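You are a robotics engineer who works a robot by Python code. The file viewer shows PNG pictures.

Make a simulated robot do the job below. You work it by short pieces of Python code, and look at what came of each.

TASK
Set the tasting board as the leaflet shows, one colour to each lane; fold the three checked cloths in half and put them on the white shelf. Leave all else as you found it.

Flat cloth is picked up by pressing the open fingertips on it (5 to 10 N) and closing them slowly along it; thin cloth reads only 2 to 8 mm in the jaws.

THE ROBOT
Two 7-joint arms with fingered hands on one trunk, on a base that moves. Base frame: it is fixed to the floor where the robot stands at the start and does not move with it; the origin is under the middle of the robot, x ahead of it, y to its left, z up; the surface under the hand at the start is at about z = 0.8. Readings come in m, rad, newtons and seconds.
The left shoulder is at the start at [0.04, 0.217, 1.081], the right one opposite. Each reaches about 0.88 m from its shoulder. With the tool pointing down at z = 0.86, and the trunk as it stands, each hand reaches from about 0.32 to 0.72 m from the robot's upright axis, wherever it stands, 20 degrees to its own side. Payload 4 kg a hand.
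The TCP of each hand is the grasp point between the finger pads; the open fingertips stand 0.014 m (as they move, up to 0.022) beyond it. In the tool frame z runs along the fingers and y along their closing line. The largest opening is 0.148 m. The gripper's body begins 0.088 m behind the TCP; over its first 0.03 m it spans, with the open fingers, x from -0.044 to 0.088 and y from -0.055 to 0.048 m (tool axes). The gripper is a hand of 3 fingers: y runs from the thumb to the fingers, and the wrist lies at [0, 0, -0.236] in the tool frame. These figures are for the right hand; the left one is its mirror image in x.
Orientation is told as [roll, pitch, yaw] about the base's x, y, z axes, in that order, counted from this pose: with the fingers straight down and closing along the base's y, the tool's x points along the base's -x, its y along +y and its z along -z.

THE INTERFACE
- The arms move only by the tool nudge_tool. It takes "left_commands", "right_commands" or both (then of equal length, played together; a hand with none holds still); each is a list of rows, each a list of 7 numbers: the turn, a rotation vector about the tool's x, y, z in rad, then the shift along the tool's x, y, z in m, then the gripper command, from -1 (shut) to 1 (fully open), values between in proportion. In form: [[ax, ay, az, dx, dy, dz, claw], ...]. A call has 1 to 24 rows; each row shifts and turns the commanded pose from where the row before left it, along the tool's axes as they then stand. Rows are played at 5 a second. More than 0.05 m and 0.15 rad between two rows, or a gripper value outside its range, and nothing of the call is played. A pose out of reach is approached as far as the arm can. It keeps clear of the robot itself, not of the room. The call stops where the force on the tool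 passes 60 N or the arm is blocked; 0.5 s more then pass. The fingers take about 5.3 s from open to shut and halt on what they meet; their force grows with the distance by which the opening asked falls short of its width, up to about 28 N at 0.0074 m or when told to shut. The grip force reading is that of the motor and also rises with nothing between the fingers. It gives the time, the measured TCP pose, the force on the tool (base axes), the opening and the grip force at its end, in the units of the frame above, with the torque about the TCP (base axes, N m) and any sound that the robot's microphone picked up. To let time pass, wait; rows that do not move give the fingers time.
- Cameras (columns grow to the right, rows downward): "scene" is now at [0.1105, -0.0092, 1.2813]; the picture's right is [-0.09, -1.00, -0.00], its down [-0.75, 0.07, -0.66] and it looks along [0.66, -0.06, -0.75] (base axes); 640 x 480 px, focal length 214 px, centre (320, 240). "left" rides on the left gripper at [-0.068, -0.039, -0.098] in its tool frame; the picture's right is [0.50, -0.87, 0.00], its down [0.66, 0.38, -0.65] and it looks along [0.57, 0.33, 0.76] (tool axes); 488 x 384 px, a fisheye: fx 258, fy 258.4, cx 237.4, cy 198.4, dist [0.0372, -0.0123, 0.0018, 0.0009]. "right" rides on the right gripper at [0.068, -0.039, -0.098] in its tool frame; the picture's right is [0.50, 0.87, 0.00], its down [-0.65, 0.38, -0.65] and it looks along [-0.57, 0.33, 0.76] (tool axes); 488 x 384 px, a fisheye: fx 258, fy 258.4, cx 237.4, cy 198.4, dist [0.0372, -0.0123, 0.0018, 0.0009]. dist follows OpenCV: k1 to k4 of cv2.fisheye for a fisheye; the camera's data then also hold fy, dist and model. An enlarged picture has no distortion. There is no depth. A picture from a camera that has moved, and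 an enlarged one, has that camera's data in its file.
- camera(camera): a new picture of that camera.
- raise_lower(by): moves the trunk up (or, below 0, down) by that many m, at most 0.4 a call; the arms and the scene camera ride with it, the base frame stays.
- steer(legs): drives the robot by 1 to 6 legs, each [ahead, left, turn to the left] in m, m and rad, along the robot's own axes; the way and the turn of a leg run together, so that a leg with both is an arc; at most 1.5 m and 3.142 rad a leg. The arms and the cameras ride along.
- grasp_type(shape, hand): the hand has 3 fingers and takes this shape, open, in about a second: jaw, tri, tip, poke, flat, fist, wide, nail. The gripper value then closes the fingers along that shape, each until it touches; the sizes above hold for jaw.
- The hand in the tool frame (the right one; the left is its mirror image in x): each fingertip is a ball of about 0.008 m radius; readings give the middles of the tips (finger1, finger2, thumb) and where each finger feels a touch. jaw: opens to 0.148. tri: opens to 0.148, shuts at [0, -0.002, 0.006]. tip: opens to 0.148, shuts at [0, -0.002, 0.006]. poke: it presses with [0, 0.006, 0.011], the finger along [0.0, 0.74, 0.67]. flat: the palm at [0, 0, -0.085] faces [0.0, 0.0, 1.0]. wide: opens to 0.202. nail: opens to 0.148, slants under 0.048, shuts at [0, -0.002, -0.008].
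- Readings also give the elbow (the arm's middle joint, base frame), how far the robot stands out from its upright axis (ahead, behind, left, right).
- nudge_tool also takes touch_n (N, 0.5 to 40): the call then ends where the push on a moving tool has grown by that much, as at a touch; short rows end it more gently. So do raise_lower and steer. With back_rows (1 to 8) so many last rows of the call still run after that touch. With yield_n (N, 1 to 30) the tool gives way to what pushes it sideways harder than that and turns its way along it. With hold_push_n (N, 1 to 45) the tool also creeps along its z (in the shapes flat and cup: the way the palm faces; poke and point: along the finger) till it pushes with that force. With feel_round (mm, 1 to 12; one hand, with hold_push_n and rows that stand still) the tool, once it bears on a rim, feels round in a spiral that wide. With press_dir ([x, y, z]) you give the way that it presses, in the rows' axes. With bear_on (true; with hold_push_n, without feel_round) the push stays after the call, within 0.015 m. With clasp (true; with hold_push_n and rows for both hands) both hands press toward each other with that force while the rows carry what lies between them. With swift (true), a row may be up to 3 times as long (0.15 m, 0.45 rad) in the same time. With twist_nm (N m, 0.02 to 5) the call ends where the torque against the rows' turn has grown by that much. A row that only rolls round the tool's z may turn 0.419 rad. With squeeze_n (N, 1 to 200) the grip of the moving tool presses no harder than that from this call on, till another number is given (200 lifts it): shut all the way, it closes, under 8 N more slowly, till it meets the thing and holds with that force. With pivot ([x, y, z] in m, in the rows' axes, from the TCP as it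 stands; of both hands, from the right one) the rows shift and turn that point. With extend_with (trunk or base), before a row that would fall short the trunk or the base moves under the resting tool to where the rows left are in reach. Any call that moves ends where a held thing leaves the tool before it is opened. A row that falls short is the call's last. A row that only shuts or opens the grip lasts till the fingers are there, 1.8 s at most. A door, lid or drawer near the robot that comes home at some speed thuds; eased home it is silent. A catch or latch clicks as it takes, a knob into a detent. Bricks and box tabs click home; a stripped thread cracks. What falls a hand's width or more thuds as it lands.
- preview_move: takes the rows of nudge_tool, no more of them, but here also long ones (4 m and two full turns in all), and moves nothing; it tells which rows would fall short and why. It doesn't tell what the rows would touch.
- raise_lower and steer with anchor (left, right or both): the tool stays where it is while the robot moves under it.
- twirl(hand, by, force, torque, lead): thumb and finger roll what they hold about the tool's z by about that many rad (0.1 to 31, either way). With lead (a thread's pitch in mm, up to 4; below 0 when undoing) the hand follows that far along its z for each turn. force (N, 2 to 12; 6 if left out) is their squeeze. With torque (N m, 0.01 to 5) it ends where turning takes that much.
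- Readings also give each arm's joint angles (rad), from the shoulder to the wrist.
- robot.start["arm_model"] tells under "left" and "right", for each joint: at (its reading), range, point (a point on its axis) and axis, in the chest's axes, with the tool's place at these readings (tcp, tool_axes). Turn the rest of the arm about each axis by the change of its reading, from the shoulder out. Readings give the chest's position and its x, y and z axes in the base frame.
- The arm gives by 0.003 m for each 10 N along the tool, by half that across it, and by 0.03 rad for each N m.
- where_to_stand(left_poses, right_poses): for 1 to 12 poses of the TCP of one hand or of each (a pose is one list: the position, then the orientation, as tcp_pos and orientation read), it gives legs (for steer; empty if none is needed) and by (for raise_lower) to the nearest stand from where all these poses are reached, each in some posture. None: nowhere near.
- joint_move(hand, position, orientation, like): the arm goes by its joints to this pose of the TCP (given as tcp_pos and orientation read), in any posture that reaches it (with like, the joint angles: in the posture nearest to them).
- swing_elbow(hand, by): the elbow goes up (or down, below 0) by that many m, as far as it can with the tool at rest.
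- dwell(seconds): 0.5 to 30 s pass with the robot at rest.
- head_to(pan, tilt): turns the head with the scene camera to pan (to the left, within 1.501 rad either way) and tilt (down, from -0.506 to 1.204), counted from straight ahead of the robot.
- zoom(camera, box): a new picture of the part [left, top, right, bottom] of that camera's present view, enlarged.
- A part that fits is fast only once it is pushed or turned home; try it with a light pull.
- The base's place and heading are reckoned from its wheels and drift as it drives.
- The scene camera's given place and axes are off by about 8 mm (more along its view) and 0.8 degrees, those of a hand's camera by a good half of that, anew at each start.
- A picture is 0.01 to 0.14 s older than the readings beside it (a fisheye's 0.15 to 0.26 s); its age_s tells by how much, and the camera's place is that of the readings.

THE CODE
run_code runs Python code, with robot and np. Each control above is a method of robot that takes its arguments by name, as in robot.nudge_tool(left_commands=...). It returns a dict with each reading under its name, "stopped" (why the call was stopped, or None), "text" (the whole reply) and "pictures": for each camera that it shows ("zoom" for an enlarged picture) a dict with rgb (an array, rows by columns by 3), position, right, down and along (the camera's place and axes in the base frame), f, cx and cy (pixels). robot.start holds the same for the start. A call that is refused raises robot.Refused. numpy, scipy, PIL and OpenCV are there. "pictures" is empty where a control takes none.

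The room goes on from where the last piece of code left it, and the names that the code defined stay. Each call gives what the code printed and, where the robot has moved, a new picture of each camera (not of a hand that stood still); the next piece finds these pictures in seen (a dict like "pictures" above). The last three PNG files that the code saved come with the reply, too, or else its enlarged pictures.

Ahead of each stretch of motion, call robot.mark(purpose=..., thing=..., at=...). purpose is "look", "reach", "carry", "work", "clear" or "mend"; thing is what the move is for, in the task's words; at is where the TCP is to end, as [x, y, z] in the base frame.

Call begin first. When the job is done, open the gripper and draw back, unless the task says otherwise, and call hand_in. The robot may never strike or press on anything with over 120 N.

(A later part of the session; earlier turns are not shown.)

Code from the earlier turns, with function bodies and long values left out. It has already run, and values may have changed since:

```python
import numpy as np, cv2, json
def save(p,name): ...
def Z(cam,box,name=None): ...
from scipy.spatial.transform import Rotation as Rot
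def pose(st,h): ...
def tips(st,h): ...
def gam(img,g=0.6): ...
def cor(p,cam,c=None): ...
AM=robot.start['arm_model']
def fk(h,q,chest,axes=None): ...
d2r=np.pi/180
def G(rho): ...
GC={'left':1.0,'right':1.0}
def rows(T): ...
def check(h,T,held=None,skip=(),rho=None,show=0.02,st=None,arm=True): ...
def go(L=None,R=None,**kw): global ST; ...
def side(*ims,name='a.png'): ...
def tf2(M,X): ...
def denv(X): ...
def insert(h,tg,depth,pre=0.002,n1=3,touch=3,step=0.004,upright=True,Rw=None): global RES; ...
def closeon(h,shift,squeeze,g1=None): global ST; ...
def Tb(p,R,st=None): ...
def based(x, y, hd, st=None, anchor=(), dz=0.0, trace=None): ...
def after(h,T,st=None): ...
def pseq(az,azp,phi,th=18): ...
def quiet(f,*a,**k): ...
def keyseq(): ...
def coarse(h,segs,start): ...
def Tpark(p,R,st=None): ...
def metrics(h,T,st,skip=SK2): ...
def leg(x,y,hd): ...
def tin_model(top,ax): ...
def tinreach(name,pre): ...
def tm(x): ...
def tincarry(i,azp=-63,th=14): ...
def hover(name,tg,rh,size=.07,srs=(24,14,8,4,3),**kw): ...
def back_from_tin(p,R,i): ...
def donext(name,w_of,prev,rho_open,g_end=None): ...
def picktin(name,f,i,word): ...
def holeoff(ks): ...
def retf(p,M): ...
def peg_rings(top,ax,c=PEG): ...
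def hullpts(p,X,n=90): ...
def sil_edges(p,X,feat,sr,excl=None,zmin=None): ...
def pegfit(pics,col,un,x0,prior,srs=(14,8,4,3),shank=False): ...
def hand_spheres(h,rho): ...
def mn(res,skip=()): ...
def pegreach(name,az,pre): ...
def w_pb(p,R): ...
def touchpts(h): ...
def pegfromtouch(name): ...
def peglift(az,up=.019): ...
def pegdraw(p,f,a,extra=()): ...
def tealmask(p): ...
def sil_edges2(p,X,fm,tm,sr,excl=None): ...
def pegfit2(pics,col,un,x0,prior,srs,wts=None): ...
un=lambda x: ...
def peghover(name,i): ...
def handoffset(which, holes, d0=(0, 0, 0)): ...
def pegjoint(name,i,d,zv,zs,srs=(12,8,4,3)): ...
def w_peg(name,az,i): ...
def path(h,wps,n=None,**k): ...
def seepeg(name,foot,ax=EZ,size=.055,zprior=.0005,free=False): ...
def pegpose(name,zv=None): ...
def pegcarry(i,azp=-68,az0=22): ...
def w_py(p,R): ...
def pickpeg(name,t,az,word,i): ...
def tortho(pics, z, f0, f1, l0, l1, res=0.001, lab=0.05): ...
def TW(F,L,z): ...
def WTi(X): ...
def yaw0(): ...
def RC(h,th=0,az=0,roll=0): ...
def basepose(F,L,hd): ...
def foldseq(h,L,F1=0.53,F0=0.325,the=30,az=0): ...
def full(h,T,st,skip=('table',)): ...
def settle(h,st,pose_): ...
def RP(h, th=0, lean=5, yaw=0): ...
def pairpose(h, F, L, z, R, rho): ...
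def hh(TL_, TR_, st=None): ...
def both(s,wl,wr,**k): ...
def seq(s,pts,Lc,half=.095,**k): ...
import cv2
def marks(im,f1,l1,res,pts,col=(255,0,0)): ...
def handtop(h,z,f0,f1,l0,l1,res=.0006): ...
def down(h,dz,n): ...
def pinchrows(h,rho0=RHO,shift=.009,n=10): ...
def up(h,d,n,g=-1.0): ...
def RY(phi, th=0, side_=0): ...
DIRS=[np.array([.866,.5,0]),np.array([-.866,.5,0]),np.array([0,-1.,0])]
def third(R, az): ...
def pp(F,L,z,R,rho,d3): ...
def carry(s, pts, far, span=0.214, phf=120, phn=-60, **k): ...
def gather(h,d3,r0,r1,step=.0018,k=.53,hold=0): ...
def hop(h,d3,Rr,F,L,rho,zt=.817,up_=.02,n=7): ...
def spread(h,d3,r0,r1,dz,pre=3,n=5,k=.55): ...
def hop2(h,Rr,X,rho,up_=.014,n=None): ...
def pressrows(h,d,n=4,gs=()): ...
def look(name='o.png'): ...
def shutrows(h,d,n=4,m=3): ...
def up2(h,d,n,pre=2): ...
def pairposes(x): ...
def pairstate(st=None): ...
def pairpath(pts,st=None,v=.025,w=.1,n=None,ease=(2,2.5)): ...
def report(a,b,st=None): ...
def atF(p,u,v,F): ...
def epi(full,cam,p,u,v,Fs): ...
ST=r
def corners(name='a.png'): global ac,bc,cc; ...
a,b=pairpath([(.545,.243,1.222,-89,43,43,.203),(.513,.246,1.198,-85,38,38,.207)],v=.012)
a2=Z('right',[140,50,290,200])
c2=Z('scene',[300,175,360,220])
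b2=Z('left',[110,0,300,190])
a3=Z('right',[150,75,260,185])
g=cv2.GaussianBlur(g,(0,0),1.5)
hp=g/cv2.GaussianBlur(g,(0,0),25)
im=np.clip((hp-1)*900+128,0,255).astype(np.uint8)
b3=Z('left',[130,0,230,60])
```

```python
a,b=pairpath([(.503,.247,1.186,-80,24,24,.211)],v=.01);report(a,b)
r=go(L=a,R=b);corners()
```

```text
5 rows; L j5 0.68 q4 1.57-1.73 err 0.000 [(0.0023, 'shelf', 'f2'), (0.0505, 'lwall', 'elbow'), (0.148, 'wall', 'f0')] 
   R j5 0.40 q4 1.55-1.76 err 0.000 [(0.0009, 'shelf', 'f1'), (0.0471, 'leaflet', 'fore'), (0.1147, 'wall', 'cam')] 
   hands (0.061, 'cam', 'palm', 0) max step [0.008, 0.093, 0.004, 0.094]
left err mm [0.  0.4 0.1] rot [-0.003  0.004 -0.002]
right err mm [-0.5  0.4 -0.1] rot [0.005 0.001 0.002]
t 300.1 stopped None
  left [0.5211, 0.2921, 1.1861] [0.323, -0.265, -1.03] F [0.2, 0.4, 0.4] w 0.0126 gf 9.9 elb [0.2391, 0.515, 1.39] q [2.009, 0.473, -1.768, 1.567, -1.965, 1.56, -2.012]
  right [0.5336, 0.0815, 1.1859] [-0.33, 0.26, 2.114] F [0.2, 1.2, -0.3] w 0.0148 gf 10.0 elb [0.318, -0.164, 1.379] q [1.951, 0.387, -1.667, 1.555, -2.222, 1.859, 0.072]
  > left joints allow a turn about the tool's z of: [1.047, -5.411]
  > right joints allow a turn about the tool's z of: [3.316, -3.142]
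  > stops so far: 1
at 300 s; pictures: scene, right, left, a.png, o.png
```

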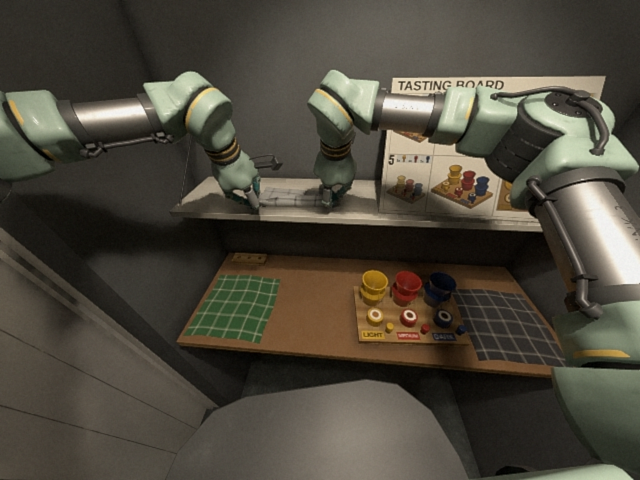

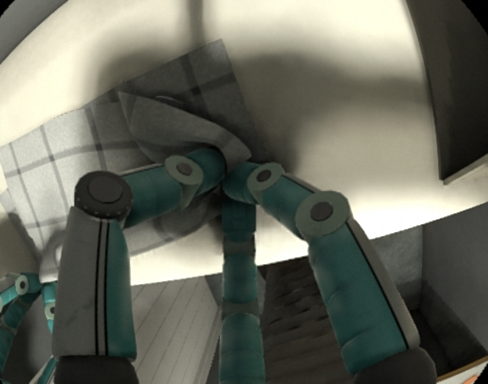

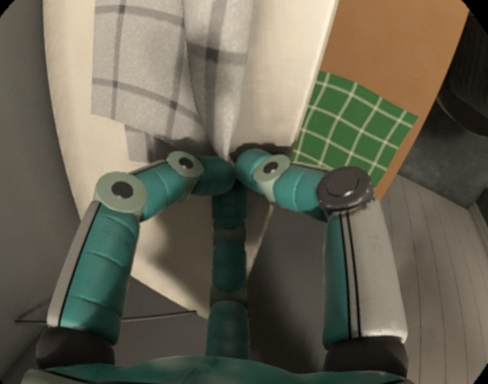

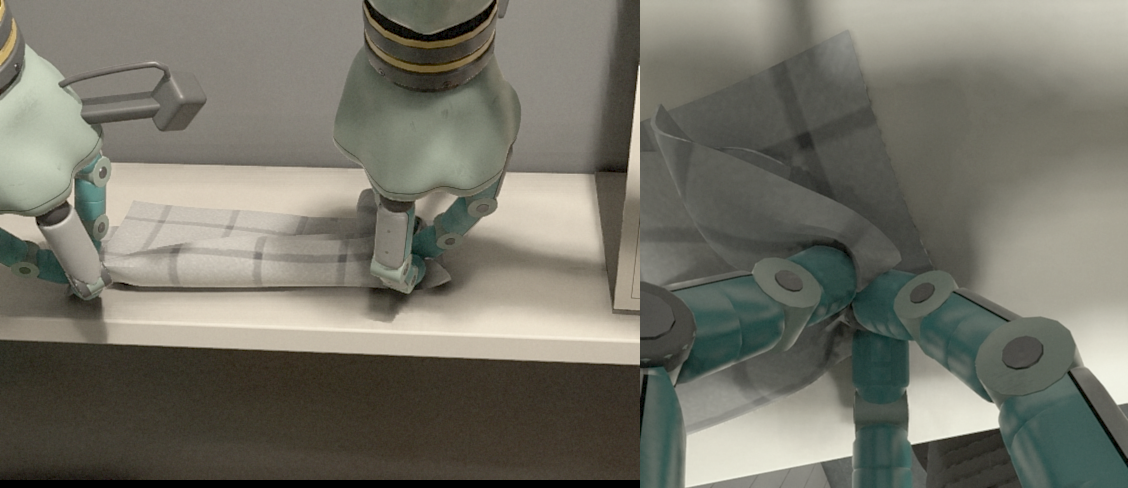

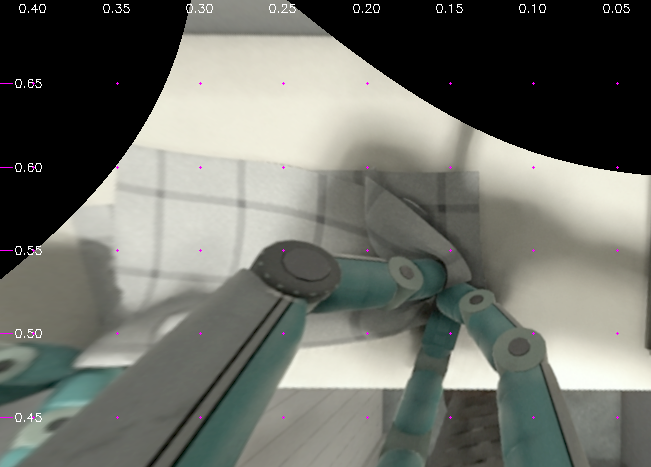

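```python
def tilted(R,dth=0,dyaw=0):
    # yaw about the vertical, then more lean toward the robot
    return Rot.from_rotvec(-(TW(0,1,0)-TW(0,0,0))*dth*d2r).as_matrix()@Rot.from_euler('z',dyaw*d2r).as_matrix()@R
p,R=pose(ST,'right');print(WTi(p))
R1=RY(120-112,36)
b=path('right',[(TW(.532,.143,1.222),R1)],v=.008,w=.1);check('right',b,show=.04)
robot.mark(purpose='mend',thing='white checked cloth',at=[float(x) for x in b[-1][0]])
r=go(R=b);corners()
```

```text
[0.5208 0.1435 1.1859]
right 9 rows {'shelf': (0.0054, 'f1', 0)}
  q end [ 1.9572  0.4037 -1.6042  1.6619 -2.4543  1.9255  0.6802] elbow [ 0.3219 -0.1686  1.3788] ikerr 0.0 q5-7 max [2.4543 1.9255 0.6802]
right err mm [ 0.4 -0.5  0.7] rot [-0.002 -0.001 -0.   ]
t 302.4 stopped None
  right [0.5451, 0.0793, 1.2227] [-0.625, 0.084, 1.571] F [0.1, 2.4, -1.0] w 0.0148 gf 9.7 elb [0.315, -0.17, 1.383] q [1.962, 0.403, -1.609, 1.663, -2.454, 1.922, 0.682]
  > right joints allow a turn about the tool's z of: [2.618, -4.014]
  > stops so far: 1
at 302 s; pictures: scene, right, a.png, o.png
```

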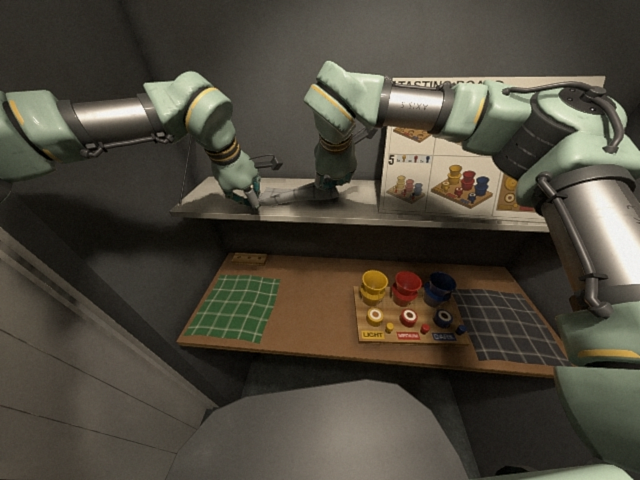

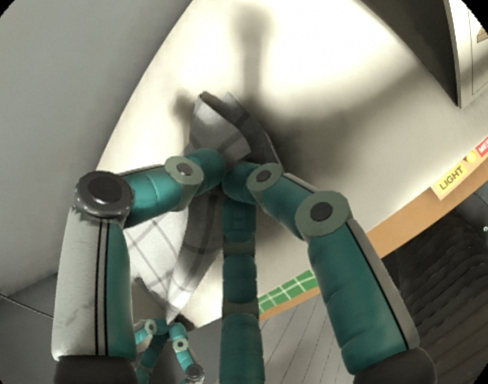

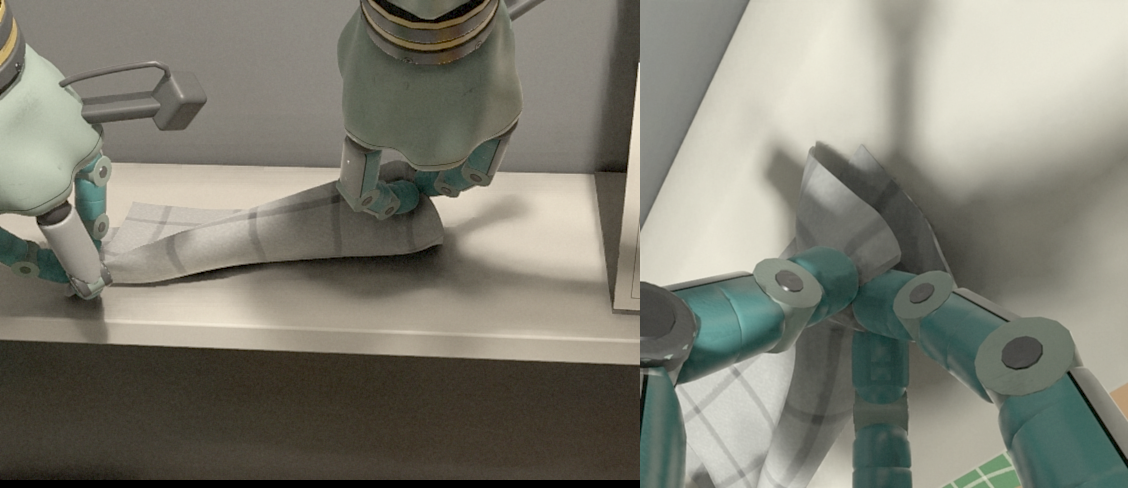

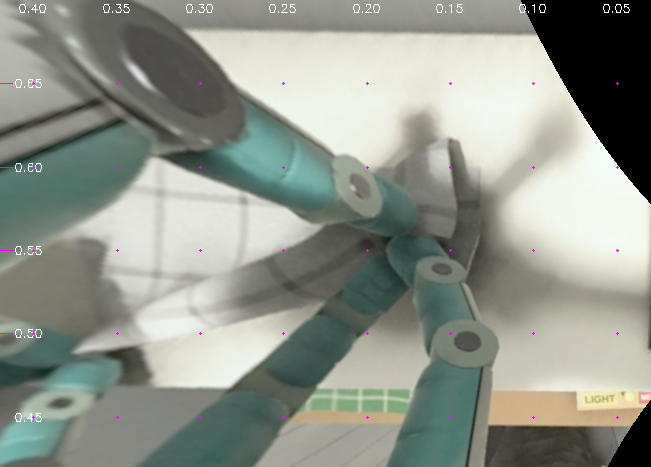

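```python
def shelftop(cams=('left','right'),name='o.png',l0=.05,l1=.45,res=.0007,z=1.165):
    ims=[tortho([cor(robot.camera(camera=h)['pictures'][h],h)],z,0.43,0.70,l0,l1,res=res) for h in cams]
    side(*ims,name=name)
shelftop()
b2=Z('left',[70,0,300,230]);a2=Z('right',[160,70,310,220]);side(gam(b2['rgb']),gam(a2['rgb']),name='b.png')
```

```text
at 302 s; pictures: o.png, b.png
```

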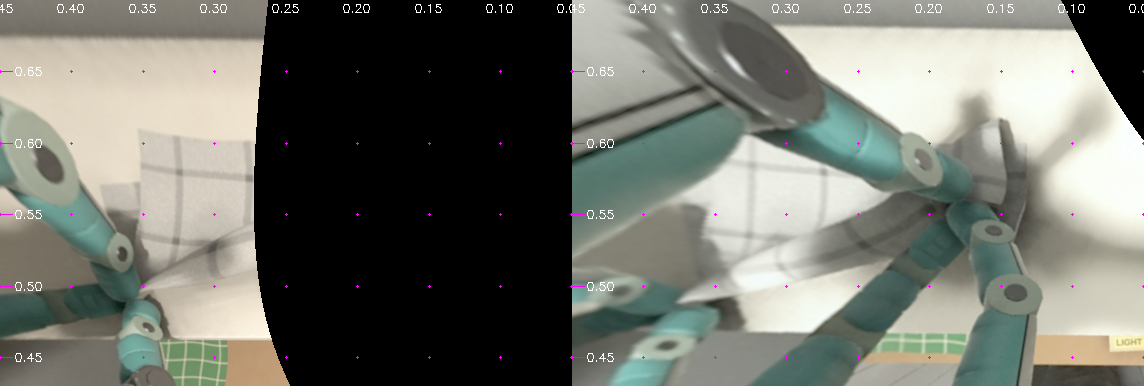

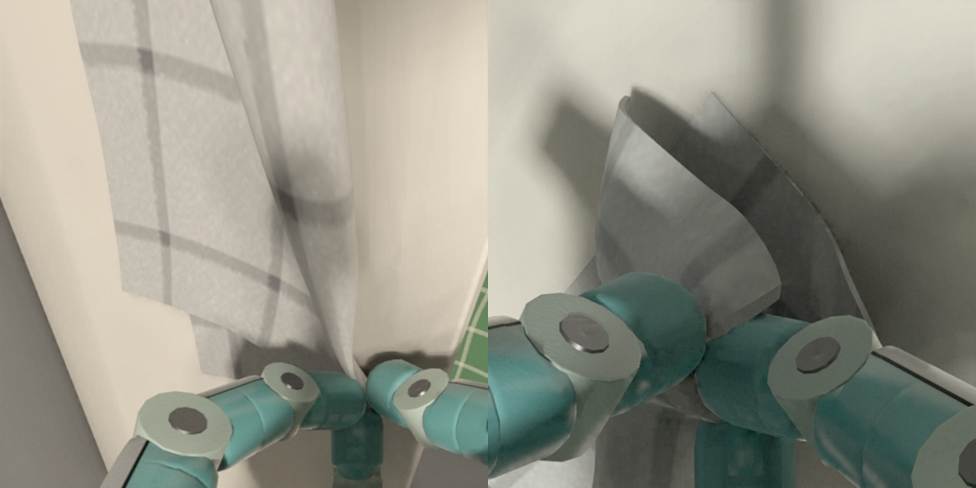

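```python
p,R=pose(ST,'left');Rc=RY(-150,2)
a=path('left',[(p+[0,0,.004],R,G(.02)),(TW(.50,.352,1.222),RY(-143,20),G(.03)),(TW(.575,.334,1.215),Rc,G(.036)),(TW(.588,.331,1.192),Rc)],v=.022,gs=.075)
n=len(a)-1;pr,Rr=pose(ST,'right')
b=path('right',[(TW(.522,.138,1.198),RY(120-115,32))],n=6);b+=[b[-1]]*(n-6)
report(a,b)
robot.mark(purpose='mend',thing='white checked cloth',at=[float(x) for x in a[-1][0]])
r=go(L=a,R=b);shelftop()
b2=Z('left',[70,0,370,300]);a2=Z('right',[130,40,330,240]);side(gam(b2['rgb']),gam(a2['rgb']),name='b.png')
Z('scene',[235,140,385,252],'z.png');print(np.round(WTi(tips(ST,'left')),4))
```

```text
15 rows; L j1 0.00 q4 0.73-2.51 err 0.930 [(0.0026, 'shelf', 'f2'), (0.0338, 'lwall', 'elbow'), (0.04, 'wall', 'f0')] 
   R j5 0.41 q4 1.66-1.68 err 0.000 [(0.0148, 'shelf', 'f1'), (0.036, 'leaflet', 'cam'), (0.1224, 'wall', 'f2')] 
   hands (0.058, 'cam', 'f1', 0) max step [0.026, 0.095, 0.007, 0.023]
left err mm [-35.3  12.8  28. ] rot [-0.018 -0.111  0.039]
right err mm [-0.4 -0.5  0.1] rot [ 0.001  0.002 -0.003]
t 306.3 stopped None
  left [0.5862, 0.2731, 1.22] [0.124, -0.08, -1.126] F [0.0, -0.1, -0.2] w 0.0536 gf 0.1 elb [0.281, 0.347, 1.394] q [2.016, -0.014, -2.103, 0.49, -1.56, 1.93, -2.974]
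  right [0.5338, 0.0754, 1.1981] [-0.555, 0.045, 1.529] F [0.0, 1.6, -0.4] w 0.0148 gf 10.2 elb [0.318, -0.175, 1.369] q [1.923, 0.419, -1.595, 1.682, -2.428, 1.941, 0.735]
  > left hand out of reach, approached as far as the arm can: row 12 (row 12: joint 7 at its end (1 is at the shoulder); short by 0.017 m and 0.07 rad)
  > left joints allow a turn about the tool's z of: [0.0, -5.934]
  > right joints allow a turn about the tool's z of: [2.618, -4.014]
  > stops so far: 1
[[0.5835 0.324  1.2191]
 [0.5513 0.3754 1.214 ]
 [0.523  0.3213 1.2104]]
at 306 s; pictures: scene, right, left, o.png, b.png, z.png
```

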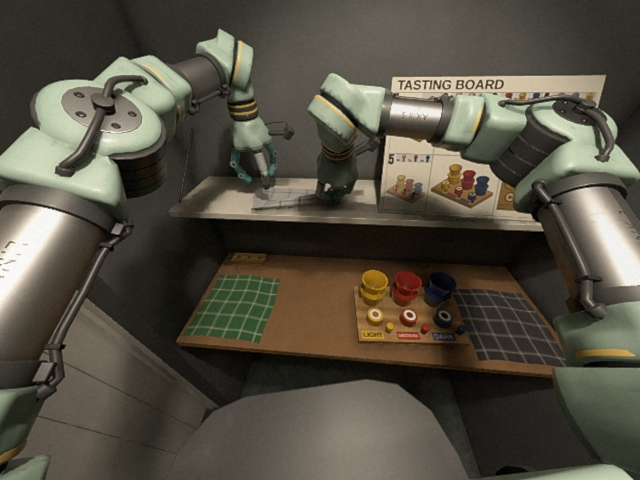

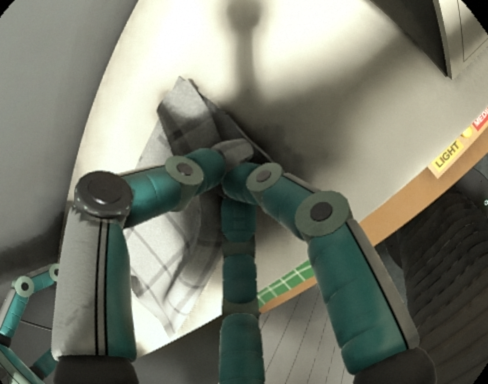

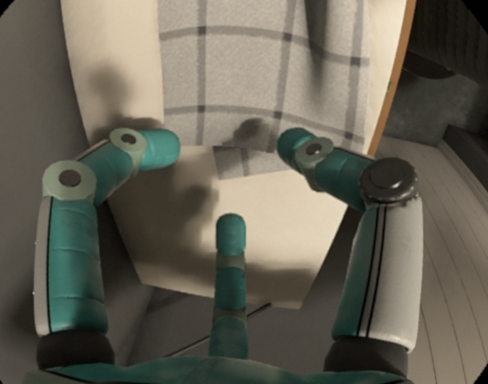

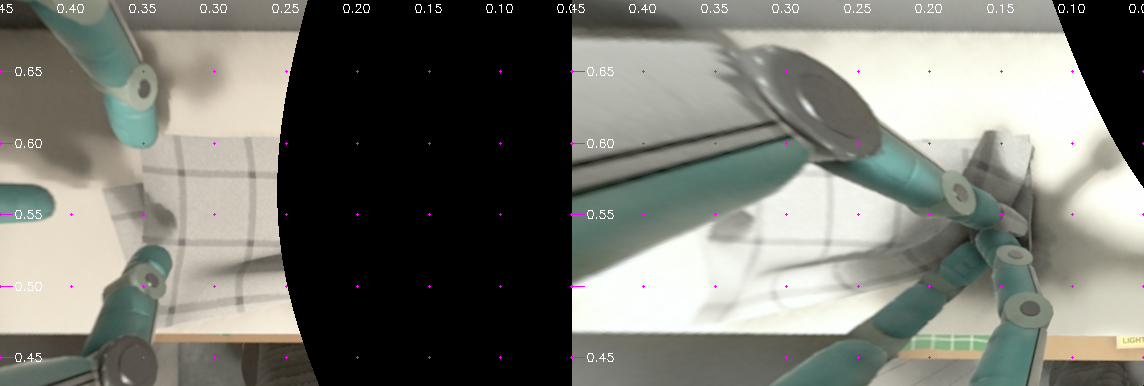

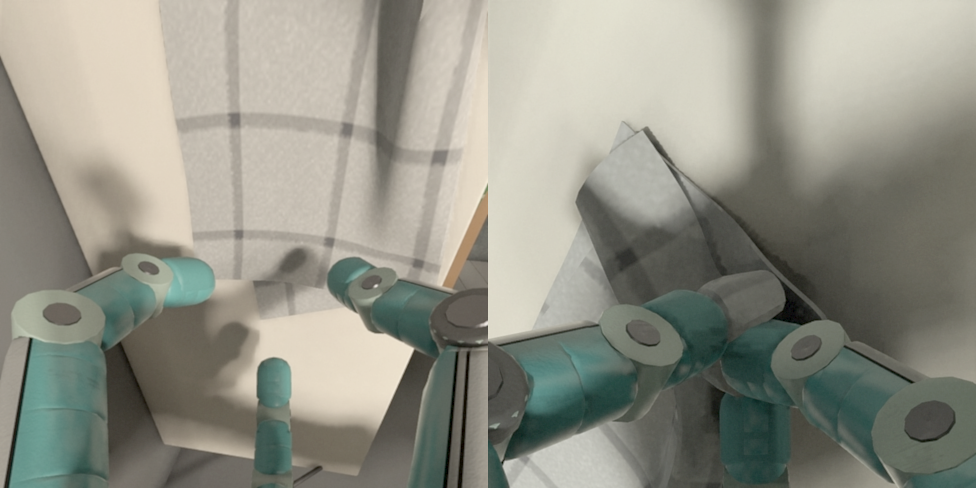

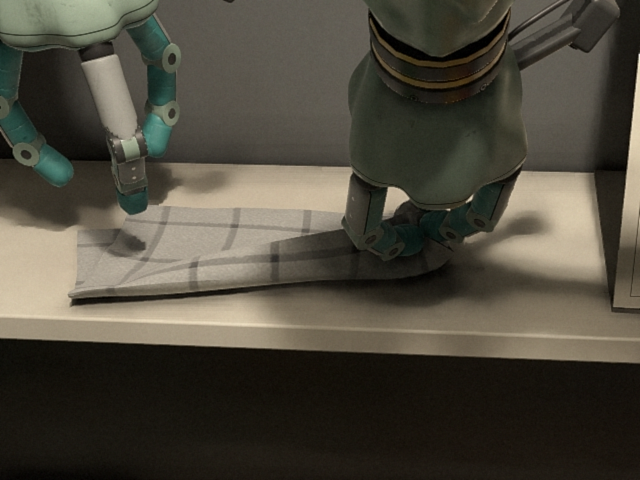

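```python
p,R=pose(ST,'right')
b=path('right',[(TW(.521,.134,1.199),R,G(.02)),(TW(.518,.128,1.215),R,G(.03)),(TW(.53,.145,1.245),RY(25,18),G(.03))],v=.02,gs=.075)
check('right',b,show=.04);print(full('right',b,ST))
s=after('right',b)
for F,L,hd in [(-.05,.115,.1),(-.04,.115,.08),(-.03,.10,.08),(-.05,.13,.05)]:
    s2=based(*basepose(F,L,hd),st=s)
    Tl=coarse('left',[[(TW(.565,.338,1.2),RY(-126)),(TW(.565,.338,1.178),RY(-126))]],(*pose(s2,'left'),0))
    Tr=coarse('right',[[(TW(.585,.15,1.2),RY(15)),(TW(.585,.15,1.178),RY(15))]],(*pose(s2,'right'),0))
    print(F,L,hd,np.round(WTi(pose(s2,'left')[0]),3),np.round(WTi(pose(s2,'right')[0]),3),'\n L',full('left',Tl,s2,skip=('shelf',)),'\n R',full('right',Tr,s2,skip=('shelf',)))
```

```text
right 15 rows {'shelf': (0.0159, 'f1', 6), 'leaflet': (0.0262, 'cam', 9)}
  q end [ 2.0359  0.3034 -1.6497  1.2624 -2.1201  2.0053  0.0477] elbow [ 0.3171 -0.1344  1.405 ] ikerr 0.0 q5-7 max [2.4237 2.0053 0.7307]
j5 0.44 q4 1.26-1.69 err 0.000 [(0.015, 'shelf', 'f1'), (0.0262, 'leaflet', 'cam'), (0.1025, 'wall', 'cam')]
-0.05 0.115 0.1 [0.618 0.268 1.22 ] [0.575 0.077 1.245] 
 L j7 0.01 q4 0.47-0.90 err 0.000 [(0.0171, 'wall', 'f0'), (0.1189, 'lwall', 'elbow'), (0.1525, 'leaflet', 'cam')] 
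 R j2 0.35 q4 0.59-1.26 err 0.000 [(-0.0234, 'leaflet', 'fore'), (0.0211, 'wall', 'cam'), (0.2689, 'dy', 'f0')]
-0.04 0.115 0.08 [0.631 0.254 1.22 ] [0.585 0.064 1.245] 
 L j7 0.01 q4 0.47-1.02 err 0.000 [(0.0048, 'wall', 'f0'), (0.1039, 'lwall', 'elbow'), (0.1395, 'leaflet', 'cam')] 
 R j2 0.36 q4 0.65-1.26 err 0.000 [(-0.033, 'leaflet', 'fore'), (0.0211, 'wall', 'cam'), (0.2689, 'dy', 'f0')]
-0.03 0.1 0.08 [0.641 0.239 1.22 ] [0.595 0.049 1.245] 
 L j7 0.01 q4 0.47-1.09 err 0.000 [(-0.0052, 'wall', 'f0'), (0.1016, 'lwall', 'elbow'), (0.1245, 'leaflet', 'cam')] 
 R j2 0.35 q4 0.69-1.26 err 0.000 [(-0.043, 'leaflet', 'fore'), (0.0211, 'wall', 'cam'), (0.2689, 'dy', 'f0')]
-0.05 0.13 0.05 [0.625 0.249 1.22 ] [0.573 0.06  1.245] 
 L j7 0.01 q4 0.47-0.99 err 0.000 [(0.0118, 'wall', 'f0'), (0.101, 'lwall', 'elbow'), (0.1351, 'leaflet', 'cam')] 
 R j2 0.29 q4 0.50-1.26 err 0.000 [(-0.0253, 'leaflet', 'cam'), (0.0211, 'wall', 'cam'), (0.2689, 'dy', 'f0')]
at 306 s; pictures: none, as the robot has not moved
```

```python
robot.mark(purpose='clear',thing='white checked cloth',at=[float(x) for x in b[-1][0]])
r=go(R=b);shelftop()
a2=Z('right',[60,0,360,300]);side(gam(a2['rgb']),name='b.png')
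Z('scene',[235,140,385,252],'z.png')
```

```text
right err mm [-0.4  1.2 -0.8] rot [0.001 0.004 0.002]
t 310.0 stopped None
  right [0.5425, 0.0832, 1.2442] [-0.283, 0.129, 1.878] F [0.1, 0.5, -0.6] w 0.0436 gf 0.1 elb [0.311, -0.135, 1.408] q [2.035, 0.304, -1.649, 1.267, -2.119, 2.002, 0.052]
  > right joints allow a turn about the tool's z of: [3.316, -3.142]
  > stops so far: 1
at 310 s; pictures: scene, right, o.png, b.png, z.png
```

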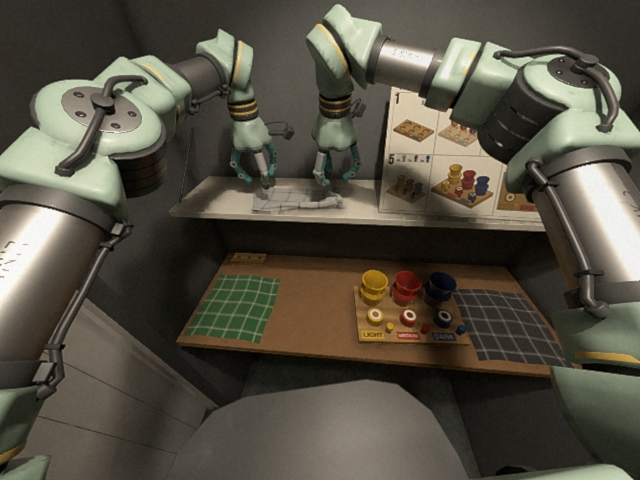

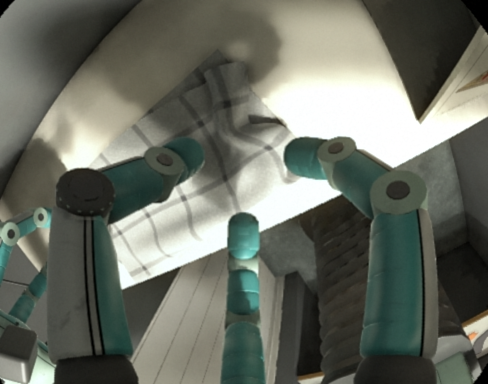

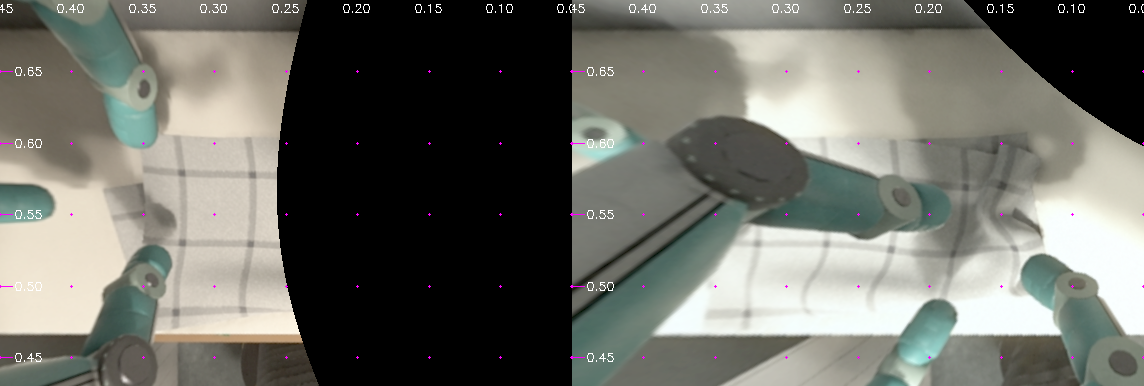

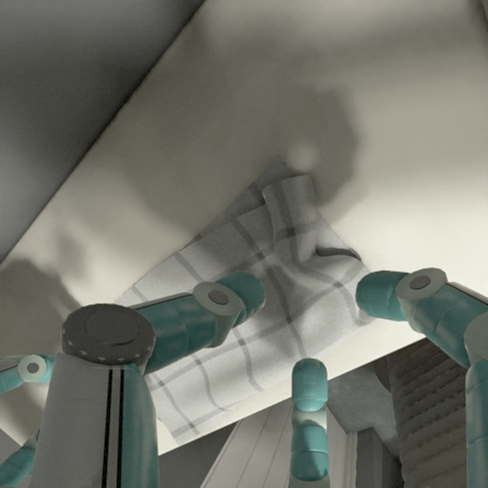

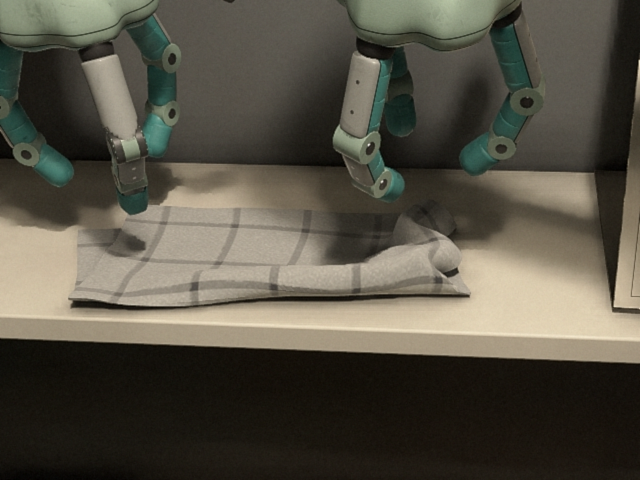

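```python
def tipat(F,L,z,R,rho,d=DIRS[2]): return TW(F,L,z)-R@(rho*d+[0,0,.006])
Rt=RY(-150,32);rho=.045
q=tipat(.589,.326,1.180,Rt,rho)
a=path('left',[(q+[-.01,0,.018],Rt,G(rho)),(q,Rt)],v=.02,w=.1)
print(WTi(q));check('left',a,show=.05);print(full('left',a,ST))
a2_=a+[(q+TW(-.009,.03,-.007)-TW(0,0,0),Rt,G(rho))];print(full('left',a2_,ST))
print(hh(a,[(*pose(ST,'right'),GC['right'])]*len(a)))
S_,nm=hand_spheres('left',rho);X=q+S_[:,:3]@Rt.T;print(sorted([(round(z-r_-1.171+0,4),n_) for z,r_,n_ in zip(X[:,2],S_[:,3],nm)])[:8])
```

```text
[0.6189 0.3485 1.2057]
left 8 rows {'shelf': (0.008, 'f2', 8), 'wall': (0.0209, 'f0', 8)}
  q end [ 1.9988  0.1773 -1.9769  0.9216 -1.67    1.2815 -2.4552] elbow [0.2822 0.4158 1.3868] ikerr 0.0 q5-7 max [1.67   1.9489 2.9987]
j7 0.00 q4 0.46-0.94 err 0.000 [(0.0195, 'shelf', 'f2'), (0.0312, 'wall', 'f0'), (0.1085, 'lwall', 'elbow')]
j7 0.00 q4 0.46-1.00 err 0.000 [(0.0125, 'shelf', 'f2'), (0.0312, 'wall', 'f0'), (0.0855, 'lwall', 'elbow')]
(0.058, 'cam', 'f2', 0)
[(np.float64(0.0), 'f2'), (np.float64(0.0057), 'f2'), (np.float64(0.0117), 'f2'), (np.float64(0.0173), 'f2'), (np.float64(0.0207), 'f1'), (np.float64(0.0242), 'f2'), (np.float64(0.0264), 'f1'), (np.float64(0.0307), 'f2')]
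at 310 s; pictures: none, as the robot has not moved
```

```python
print(robot.preview_move(left_commands=[[0,0,0,0,0,0,GC['left']]])['text'])
print(robot.preview_move(left_commands=rows(a))['text'])
```

```text
every row is in reach
left fingertips at the last pose, as now bent (base frame): [[0.613, 0.255, 1.217], [0.587, 0.31, 1.213], [0.553, 0.259, 1.209]]
every row is in reach
left fingertips at the last pose, as now bent (base frame): [[0.678, 0.256, 1.216], [0.658, 0.311, 1.2], [0.627, 0.261, 1.184]]
at 310 s; pictures: scene
```

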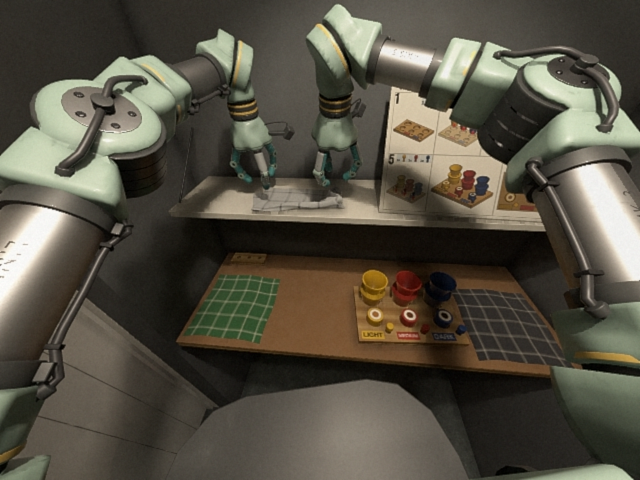

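```python
robot.mark(purpose='mend',thing='white checked cloth',at=[float(x) for x in q])
r=go(L=a);print(np.round(WTi(tips(ST,'left')),4))
pc=cor(robot.camera(camera='left')['pictures']['left'],'left')
save(marks(tortho([pc],1.164,.45,.69,.22,.44,res=.0004),.69,.44,.0004,WTi(tips(ST,'left'))[2:,:2]),'o.png')
```

```text
left err mm [-3.1  1.4 -1.1] rot [0.003 0.003 0.003]
t 312.8 stopped None
  left [0.651, 0.2756, 1.2046] [0.494, -0.264, -1.225] F [-0.2, 0.8, 0.0] w 0.0731 gf 0.1 elb [0.274, 0.42, 1.392] q [2.002, 0.19, -1.974, 0.951, -1.684, 1.281, -2.435]
  > left joints allow a turn about the tool's z of: [0.524, -5.585]
  > stops so far: 1
[[0.6511 0.3266 1.2197]
 [0.6186 0.3935 1.2001]
 [0.5857 0.3267 1.1789]]
at 313 s; pictures: scene, left, o.png
```

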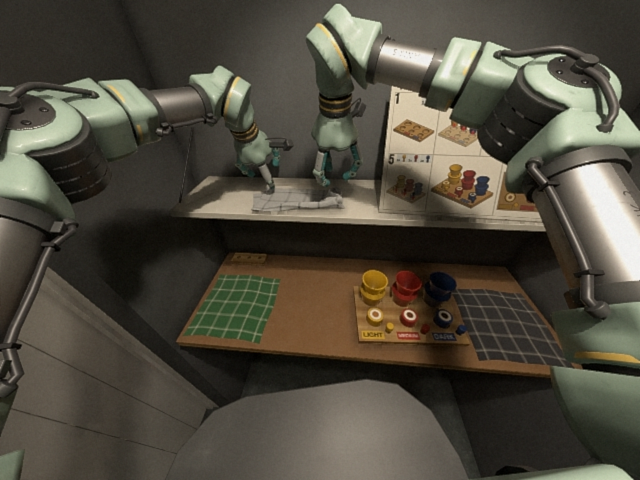

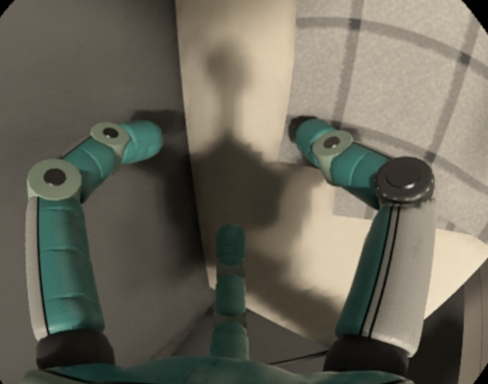

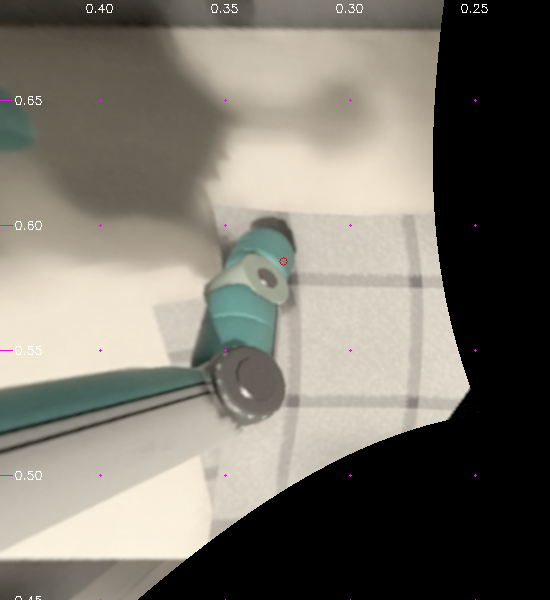

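```python
def stroke(h,d0,d1,pre=4,n=8):
    p,R=pose(ST,h);v=lambda d:TW(*d)-TW(0,0,0);q=p+v(d0)
    return [(p,R,GC[h])]+[(q,R,GC[h])]*pre+[(q+v(d1)*(i+1)/n,R,GC[h]) for i in range(n)]
p,R=pose(ST,'left')
r=go(L=stroke('left',(.003,0,-.005),(-.008,.03,0)),hold_push_n=3.5,press_dir=[float(x) for x in R.T@[0,0,-1]])
print(np.round(WTi(tips(ST,'left')),4),ST.get('left_touch'))
shelftop();Z('scene',[235,140,385,252],'z.png')
```

```text
left err mm [-0.4 -1.2 -3.2] rot [-0.006  0.002  0.001]
t 315.8 stopped None
  left [0.649, 0.3048, 1.1964] [0.49, -0.269, -1.223] F [0.8, -0.5, 4.4] w 0.0742 gf 0.0 elb [0.27, 0.444, 1.387] q [1.993, 0.258, -1.976, 0.997, -1.688, 1.257, -2.447]
  > left joints allow a turn about the tool's z of: [0.524, -5.585]
  > stops so far: 1
[[0.6459 0.3555 1.2116]
 [0.6133 0.4223 1.1916]
 [0.5804 0.3553 1.1709]] None
at 316 s; pictures: scene, left, o.png, z.png
```

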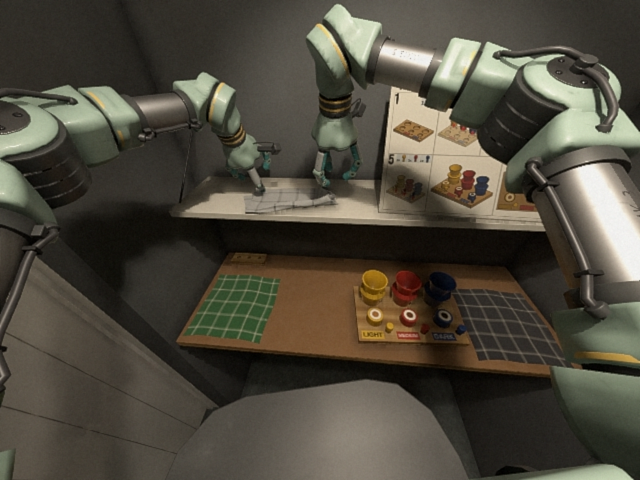

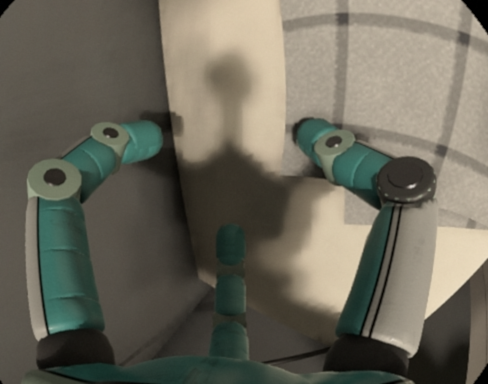

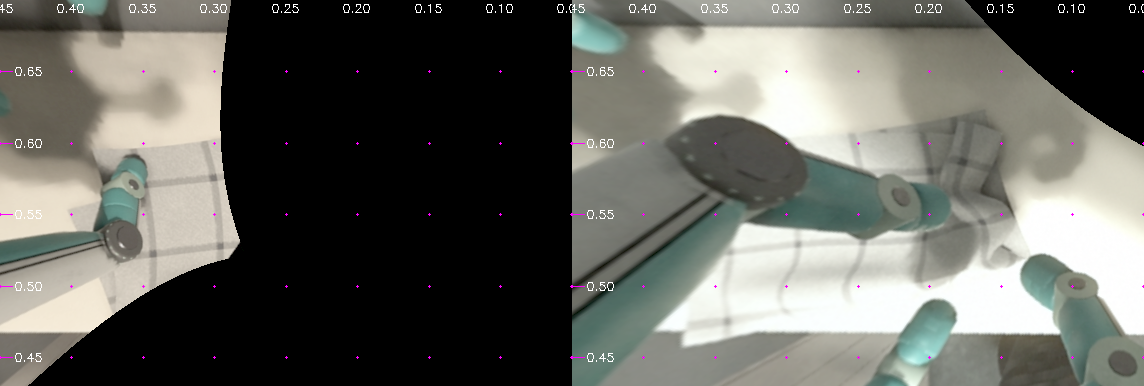

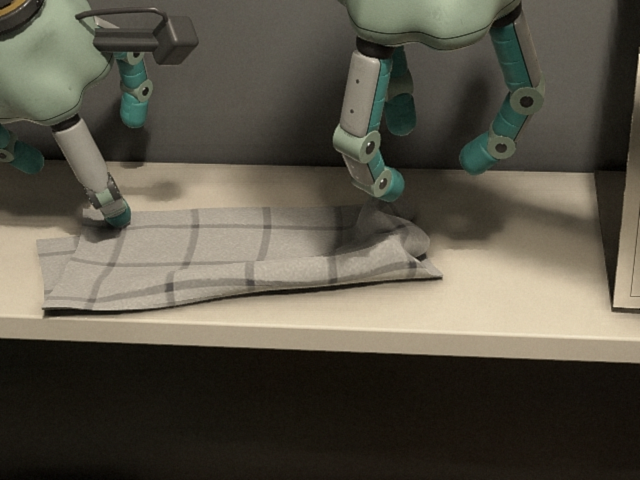

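```python
def ikq(h,p,R,st,q0,it=60):
    q=np.array(q0,float);ch=np.array(st['chest position']);ax=st['chest axes'];lim=np.array(AM[h]['range'])
    for _ in range(it):
        P,A,t,Rt_=fk(h,q,ch,ax);e=np.r_[p-t,0.3*Rot.from_matrix(R@Rt_.T).as_rotvec()]
        if np.linalg.norm(e)<1e-4: break
        J=np.vstack([np.cross(A,t-P).T,0.3*A.T]);dq=J.T@np.linalg.solve(J@J.T+1e-4*np.eye(6),e);q=q+dq*min(1,.25/np.abs(dq).max());q[:6]=np.clip(q[:6],lim[:6,0],lim[:6,1])
    return q,P,np.linalg.norm(e)
def fake(F,L,hd,z=.9806):
    x,y,h_=basepose(F,L,hd);Rz=Rot.from_euler('z',h_).as_matrix();return {'chest position':np.array([x,y,z])+Rz@[.009,.002,0],'chest axes':Rz.T,'robot x, y, heading':[x,y,h_]}
Q0={'left':[1.80,.25,-1.62,1.5,-1.9,1.85,-1.0],'right':[1.75,.3,-1.65,1.4,-2.0,1.9,-1.0]}
def evalpose(h,X,R,st):
    q,P,e=ikq(h,X,R,st,Q0[h]);F=np.linspace(P[3],P[5],8)[:-1];rad=np.array([.07,.058,.05,.045,.04,.04,.045]);D=denv(F)
    return q,e,min((D[k]-rad).min() for k in ('lwall','rwall')),(D['shelf']-rad).min(),P
for name,Lc,grid_ in (('green',.47,[(F,L,hd) for F in (-.1,-.05,0,.04) for L in (.08,.14,.2,.26) for hd in (0,.15,.3,.45,.6)]),('dark',-.415,[(F,L,hd) for F in (-.1,-.05,0,.04) for L in (.04,-.02,-.08,-.14,-.2) for hd in (0,-.15,-.3,-.45,-.6,-.75)])):
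    for far in ('left','right'):
        near='left' if far=='right' else 'right';out=[]
        for F,L,hd in grid_:
            st=fake(F,L,hd);qf,ef,wf,sf,Pf=evalpose(far,TW(.543,Lc,.817),RY(170 if far=='right' else -170),st);qn,en,wn,sn,Pn=evalpose(near,TW(.317,Lc,.817),RY(0),st)
            if max(ef,en)<.002: out.append((round(min(wf,wn,.06,(qf[3]-.5)/8,(2.25-qn[3])/5,(qn[3]-.5)/8,(qf[1]+.35)/5,(qn[1]+.35)/5),3),F,L,hd,'walls',round(wf,3),round(wn,3),'q4',round(qf[3],2),round(qn[3],2),'q2',round(qf[1],2),round(qn[1],2),'q7',round(qf[6],2),round(qn[6],2)))
        print(name,far,'far');[print('  ',[float(x) if not isinstance(x,str) else x for x in o]) for o in sorted(out,reverse=True)[:6]]
```

```text
green left far
   [0.034, 0.04, 0.14, 0.6, 'walls', 0.034, 0.138, 'q4', 0.89, 1.57, 'q2', -0.03, -0.08, 'q7', -3.27, 1.43]
   [0.031, 0.0, 0.14, 0.45, 'walls', 0.037, 0.142, 'q4', 0.84, 1.36, 'q2', 0.08, -0.2, 'q7', -3.29, 1.24]
   [0.025, 0.04, 0.08, 0.6, 'walls', 0.084, 0.141, 'q4', 0.74, 1.25, 'q2', 0.0, -0.22, 'q7', -3.46, 1.3]
   [0.019, -0.05, 0.2, 0.3, 'walls', 0.019, 0.144, 'q4', 0.75, 1.4, 'q2', 0.08, -0.17, 'q7', -3.23, 1.1]
   [0.006, -0.1, 0.26, 0.15, 'walls', 0.023, 0.144, 'q4', 0.54, 1.36, 'q2', 0.05, -0.16, 'q7', -3.27, 0.93]
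   [0.002, 0.0, 0.2, 0.6, 'walls', 0.062, 0.137, 'q4', 0.51, 1.78, 'q2', -0.29, 0.12, 'q7', -3.41, 1.44]
green right far
   [0.036, -0.1, 0.26, 0.6, 'walls', 0.139, 0.036, 'q4', 0.87, 1.53, 'q2', 0.32, 0.06, 'q7', -2.45, 0.23]
   [0.035, -0.05, 0.2, 0.6, 'walls', 0.141, 0.035, 'q4', 0.87, 1.74, 'q2', 0.2, 0.27, 'q7', -2.32, 0.23]
   [0.033, 0.0, 0.14, 0.6, 'walls', 0.142, 0.047, 'q4', 0.76, 1.9, 'q2', 0.03, 0.48, 'q7', -2.27, 0.17]
   [0.032, 0.04, 0.14, 0.6, 'walls', 0.144, 0.032, 'q4', 0.99, 2.05, 'q2', 0.07, 0.56, 'q7', -2.07, 0.24]
   [0.013, 0.04, 0.14, 0.45, 'walls', 0.142, 0.014, 'q4', 0.67, 2.18, 'q2', -0.2, 0.75, 'q7', -2.28, 0.32]
   [0.013, 0.0, 0.2, 0.6, 'walls', 0.144, 0.013, 'q4', 1.14, 1.96, 'q2', 0.25, 0.36, 'q7', -2.09, 0.34]
dark left far
   [-0.012, 0.0, -0.02, -0.75, 'walls', 0.159, -0.012, 'q4', 0.43, 1.66, 'q2', -0.04, 0.4, 'q7', -2.4, -0.15]
   [-0.028, 0.04, -0.02, -0.75, 'walls', 0.162, -0.028, 'q4', 0.77, 1.82, 'q2', 0.05, 0.5, 'q7', -2.13, -0.09]
   [-0.032, -0.05, -0.08, -0.75, 'walls', 0.159, -0.032, 'q4', 0.71, 1.54, 'q2', 0.19, 0.21, 'q7', -2.34, -0.07]
   [-0.037, -0.1, -0.14, -0.75, 'walls', 0.158, -0.037, 'q4', 0.79, 1.35, 'q2', 0.35, -0.0, 'q7', -2.42, -0.05]
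   [-0.058, 0.0, -0.08, -0.75, 'walls', 0.162, -0.058, 'q4', 1.01, 1.76, 'q2', 0.26, 0.32, 'q7', -2.08, 0.03]
   [-0.069, -0.1, -0.2, -0.75, 'walls', 0.159, -0.069, 'q4', 1.11, 1.39, 'q2', 0.56, -0.1, 'q7', -2.29, 0.08]
dark right far
   [0.05, 0.04, -0.08, -0.6, 'walls', 0.054, 0.156, 'q4', 0.91, 1.53, 'q2', 0.0, -0.1, 'q7', -3.28, 1.48]
   [0.031, -0.05, -0.14, -0.3, 'walls', 0.039, 0.162, 'q4', 0.76, 1.34, 'q2', 0.11, -0.19, 'q7', -3.25, 1.14]
   [0.025, 0.0, -0.08, -0.45, 'walls', 0.057, 0.161, 'q4', 0.84, 1.31, 'q2', 0.1, -0.22, 'q7', -3.3, 1.27]
   [0.02, 0.04, -0.02, -0.6, 'walls', 0.105, 0.16, 'q4', 0.74, 1.19, 'q2', 0.03, -0.25, 'q7', -3.48, 1.33]
   [0.018, 0.0, -0.14, -0.45, 'walls', 0.018, 0.158, 'q4', 0.93, 1.61, 'q2', 0.04, -0.07, 'q7', -3.15, 1.39]
   [0.014, 0.04, -0.08, -0.45, 'walls', 0.014, 0.159, 'q4', 1.16, 1.38, 'q2', 0.25, -0.27, 'q7', -3.12, 1.37]
at 316 s; pictures: none, as the robot has not moved
```

```python
Rw=lambda psi,th=28:Rot.from_euler('z',psi*d2r).as_matrix()@RY(-120,th)
dw=third(Rw(0),0);rho=.058
p,R=pose(ST,'left')
q1=pp(.497,.289,1.186,Rw(10),rho,dw)
a=path('left',[(p+[0,0,.018],R),(q1+[.015,.02,.022],Rw(6),G(rho)),(q1,Rw(10))],v=.025,w=.1);n=len(a)-1
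b=path('right',[(TW(.45,.12,1.25),RY(50,15)),(TW(.36,.11,1.235),RY(80,12))],n=n)
report(a,b)
s=after('left',a,after('right',b))
c=path('left',[(pp(.565,.219,1.174,Rw(0),rho,dw),Rw(0))],start=(q1-[0,0,.012],Rw(10),G(rho)),v=.01)
print(full('left',c,s,skip=('shelf',)),hh(c,[b[-1]]*len(c),s))
c2=[c[-1],(pp(.572,.23,1.172,Rw(-4),rho,dw),Rw(-4),G(rho))];print(full('left',c2,after('left',c,s),skip=('shelf',)))
S_,nm=hand_spheres('left',rho);X=q1+S_[:,:3]@Rw(10).T;print(sorted([(round(float(z-r_-1.177),4),n_) for z,r_,n_ in zip(X[:,2],S_[:,3],nm)])[:8])
```

```text
11 rows; L j7 0.53 q4 0.95-1.42 err 0.000 [(0.0102, 'shelf', 'f2'), (0.0393, 'wall', 'f0'), (0.0857, 'lwall', 'elbow')] 
   R j4 0.60 q4 1.26-1.91 err 0.000 [(0.0377, 'leaflet', 'fore'), (0.0621, 'shelf', 'f1'), (0.1027, 'wall', 'cam')] 
   hands (0.076, 'wrist', 'cam', 11) max step [0.02, 0.093, 0.021, 0.109]
j2 0.38 q4 0.96-1.44 err 0.000 [(0.0556, 'wall', 'f0'), (0.1062, 'lwall', 'elbow'), (0.1132, 'leaflet', 'cam')] (0.039, 'wrist', 'cam', 12)
j2 0.38 q4 0.94-0.96 err 0.000 [(0.0488, 'wall', 'f0'), (0.1132, 'leaflet', 'cam'), (0.1691, 'lwall', 'elbow')]
[(0.0, 'f1'), (-0.0, 'f2'), (0.0059, 'f1'), (0.0064, 'f2'), (0.0123, 'f1'), (0.0134, 'f2'), (0.0181, 'f1'), (0.0199, 'f2')]
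at 316 s; pictures: none, as the robot has not moved
```

```python
robot.mark(purpose='mend',thing='white checked cloth',at=[float(x) for x in c[-1][0]])
r=go(L=a,R=b);print(np.round(WTi(tips(ST,'left')),4))
if not r['stopped']:
    p,R=pose(ST,'left');z0=1.177;q0=pp(.497,.289,z0,Rw(10),rho,dw)
    T=[(p,R,GC['left'])]+[(q0,Rw(10),GC['left'])]*4+path('left',[(pp(.558,.222,z0,Rw(0),rho,dw),Rw(0))],start=(q0,Rw(10),GC['left']),v=.009)[1:]
    r=go(L=T,hold_push_n=5,press_dir=[float(x) for x in R.T@[0,0,-1]])
    print(np.round(WTi(tips(ST,'left')),4),ST.get('left_touch'))
shelftop(('left',),l0=0,l1=.42,res=.0005);Z('scene',[235,140,385,252],'z.png')
```

```text
left err mm [-0.3  0.9 -2.7] rot [ 0.006 -0.006 -0.003]
right err mm [ 0.6 -0.2 -0.5] rot [ 0.002 -0.005  0.002]
t 318.6 stopped None
  left [0.5488, 0.2311, 1.2022] [0.269, -0.421, -0.524] F [0.2, 0.6, -0.2] w 0.0994 gf 0.1 elb [0.247, 0.432, 1.439] q [2.15, 0.23, -1.997, 1.433, -1.817, 1.384, -1.363]
  right [0.3707, 0.0662, 1.2345] [-0.04, 0.211, 2.852] F [-0.3, 0.5, -0.7] w 0.0436 gf 0.0 elb [0.28, -0.204, 1.431] q [2.135, 0.494, -1.573, 1.922, -1.915, 2.037, -0.443]
  > left joints allow a turn about the tool's z of: [1.571, -4.887]
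  > right joints allow a turn about the tool's z of: [3.84, -2.618]
  > stops so far: 1
[[0.5726 0.3031 1.224 ]
 [0.4882 0.3395 1.1836]
 [0.5046 0.2407 1.1822]]
left err mm [-0.1  0.4 -6.2] rot [0.    0.005 0.009]
t 322.6 stopped None
  left [0.602, 0.1532, 1.1897] [0.257, -0.415, -0.682] F [-0.7, 1.8, 4.6] w 0.1001 gf 0.1 elb [0.279, 0.351, 1.4] q [2.018, 0.003, -1.946, 1.018, -1.728, 1.37, -1.686]
  > left_touch: [-, [0.0541, 0.0258, 0.015], -]
  > left joints allow a turn about the tool's z of: [1.222, -5.061]
  > stops so far: 1
[[0.6352 0.223  1.2109]
 [0.5574 0.2724 1.171 ]
 [0.5576 0.1723 1.1702]] [None, [0.0541, 0.0258, 0.015], None]
at 323 s; pictures: scene, right, left, o.png, z.png
```

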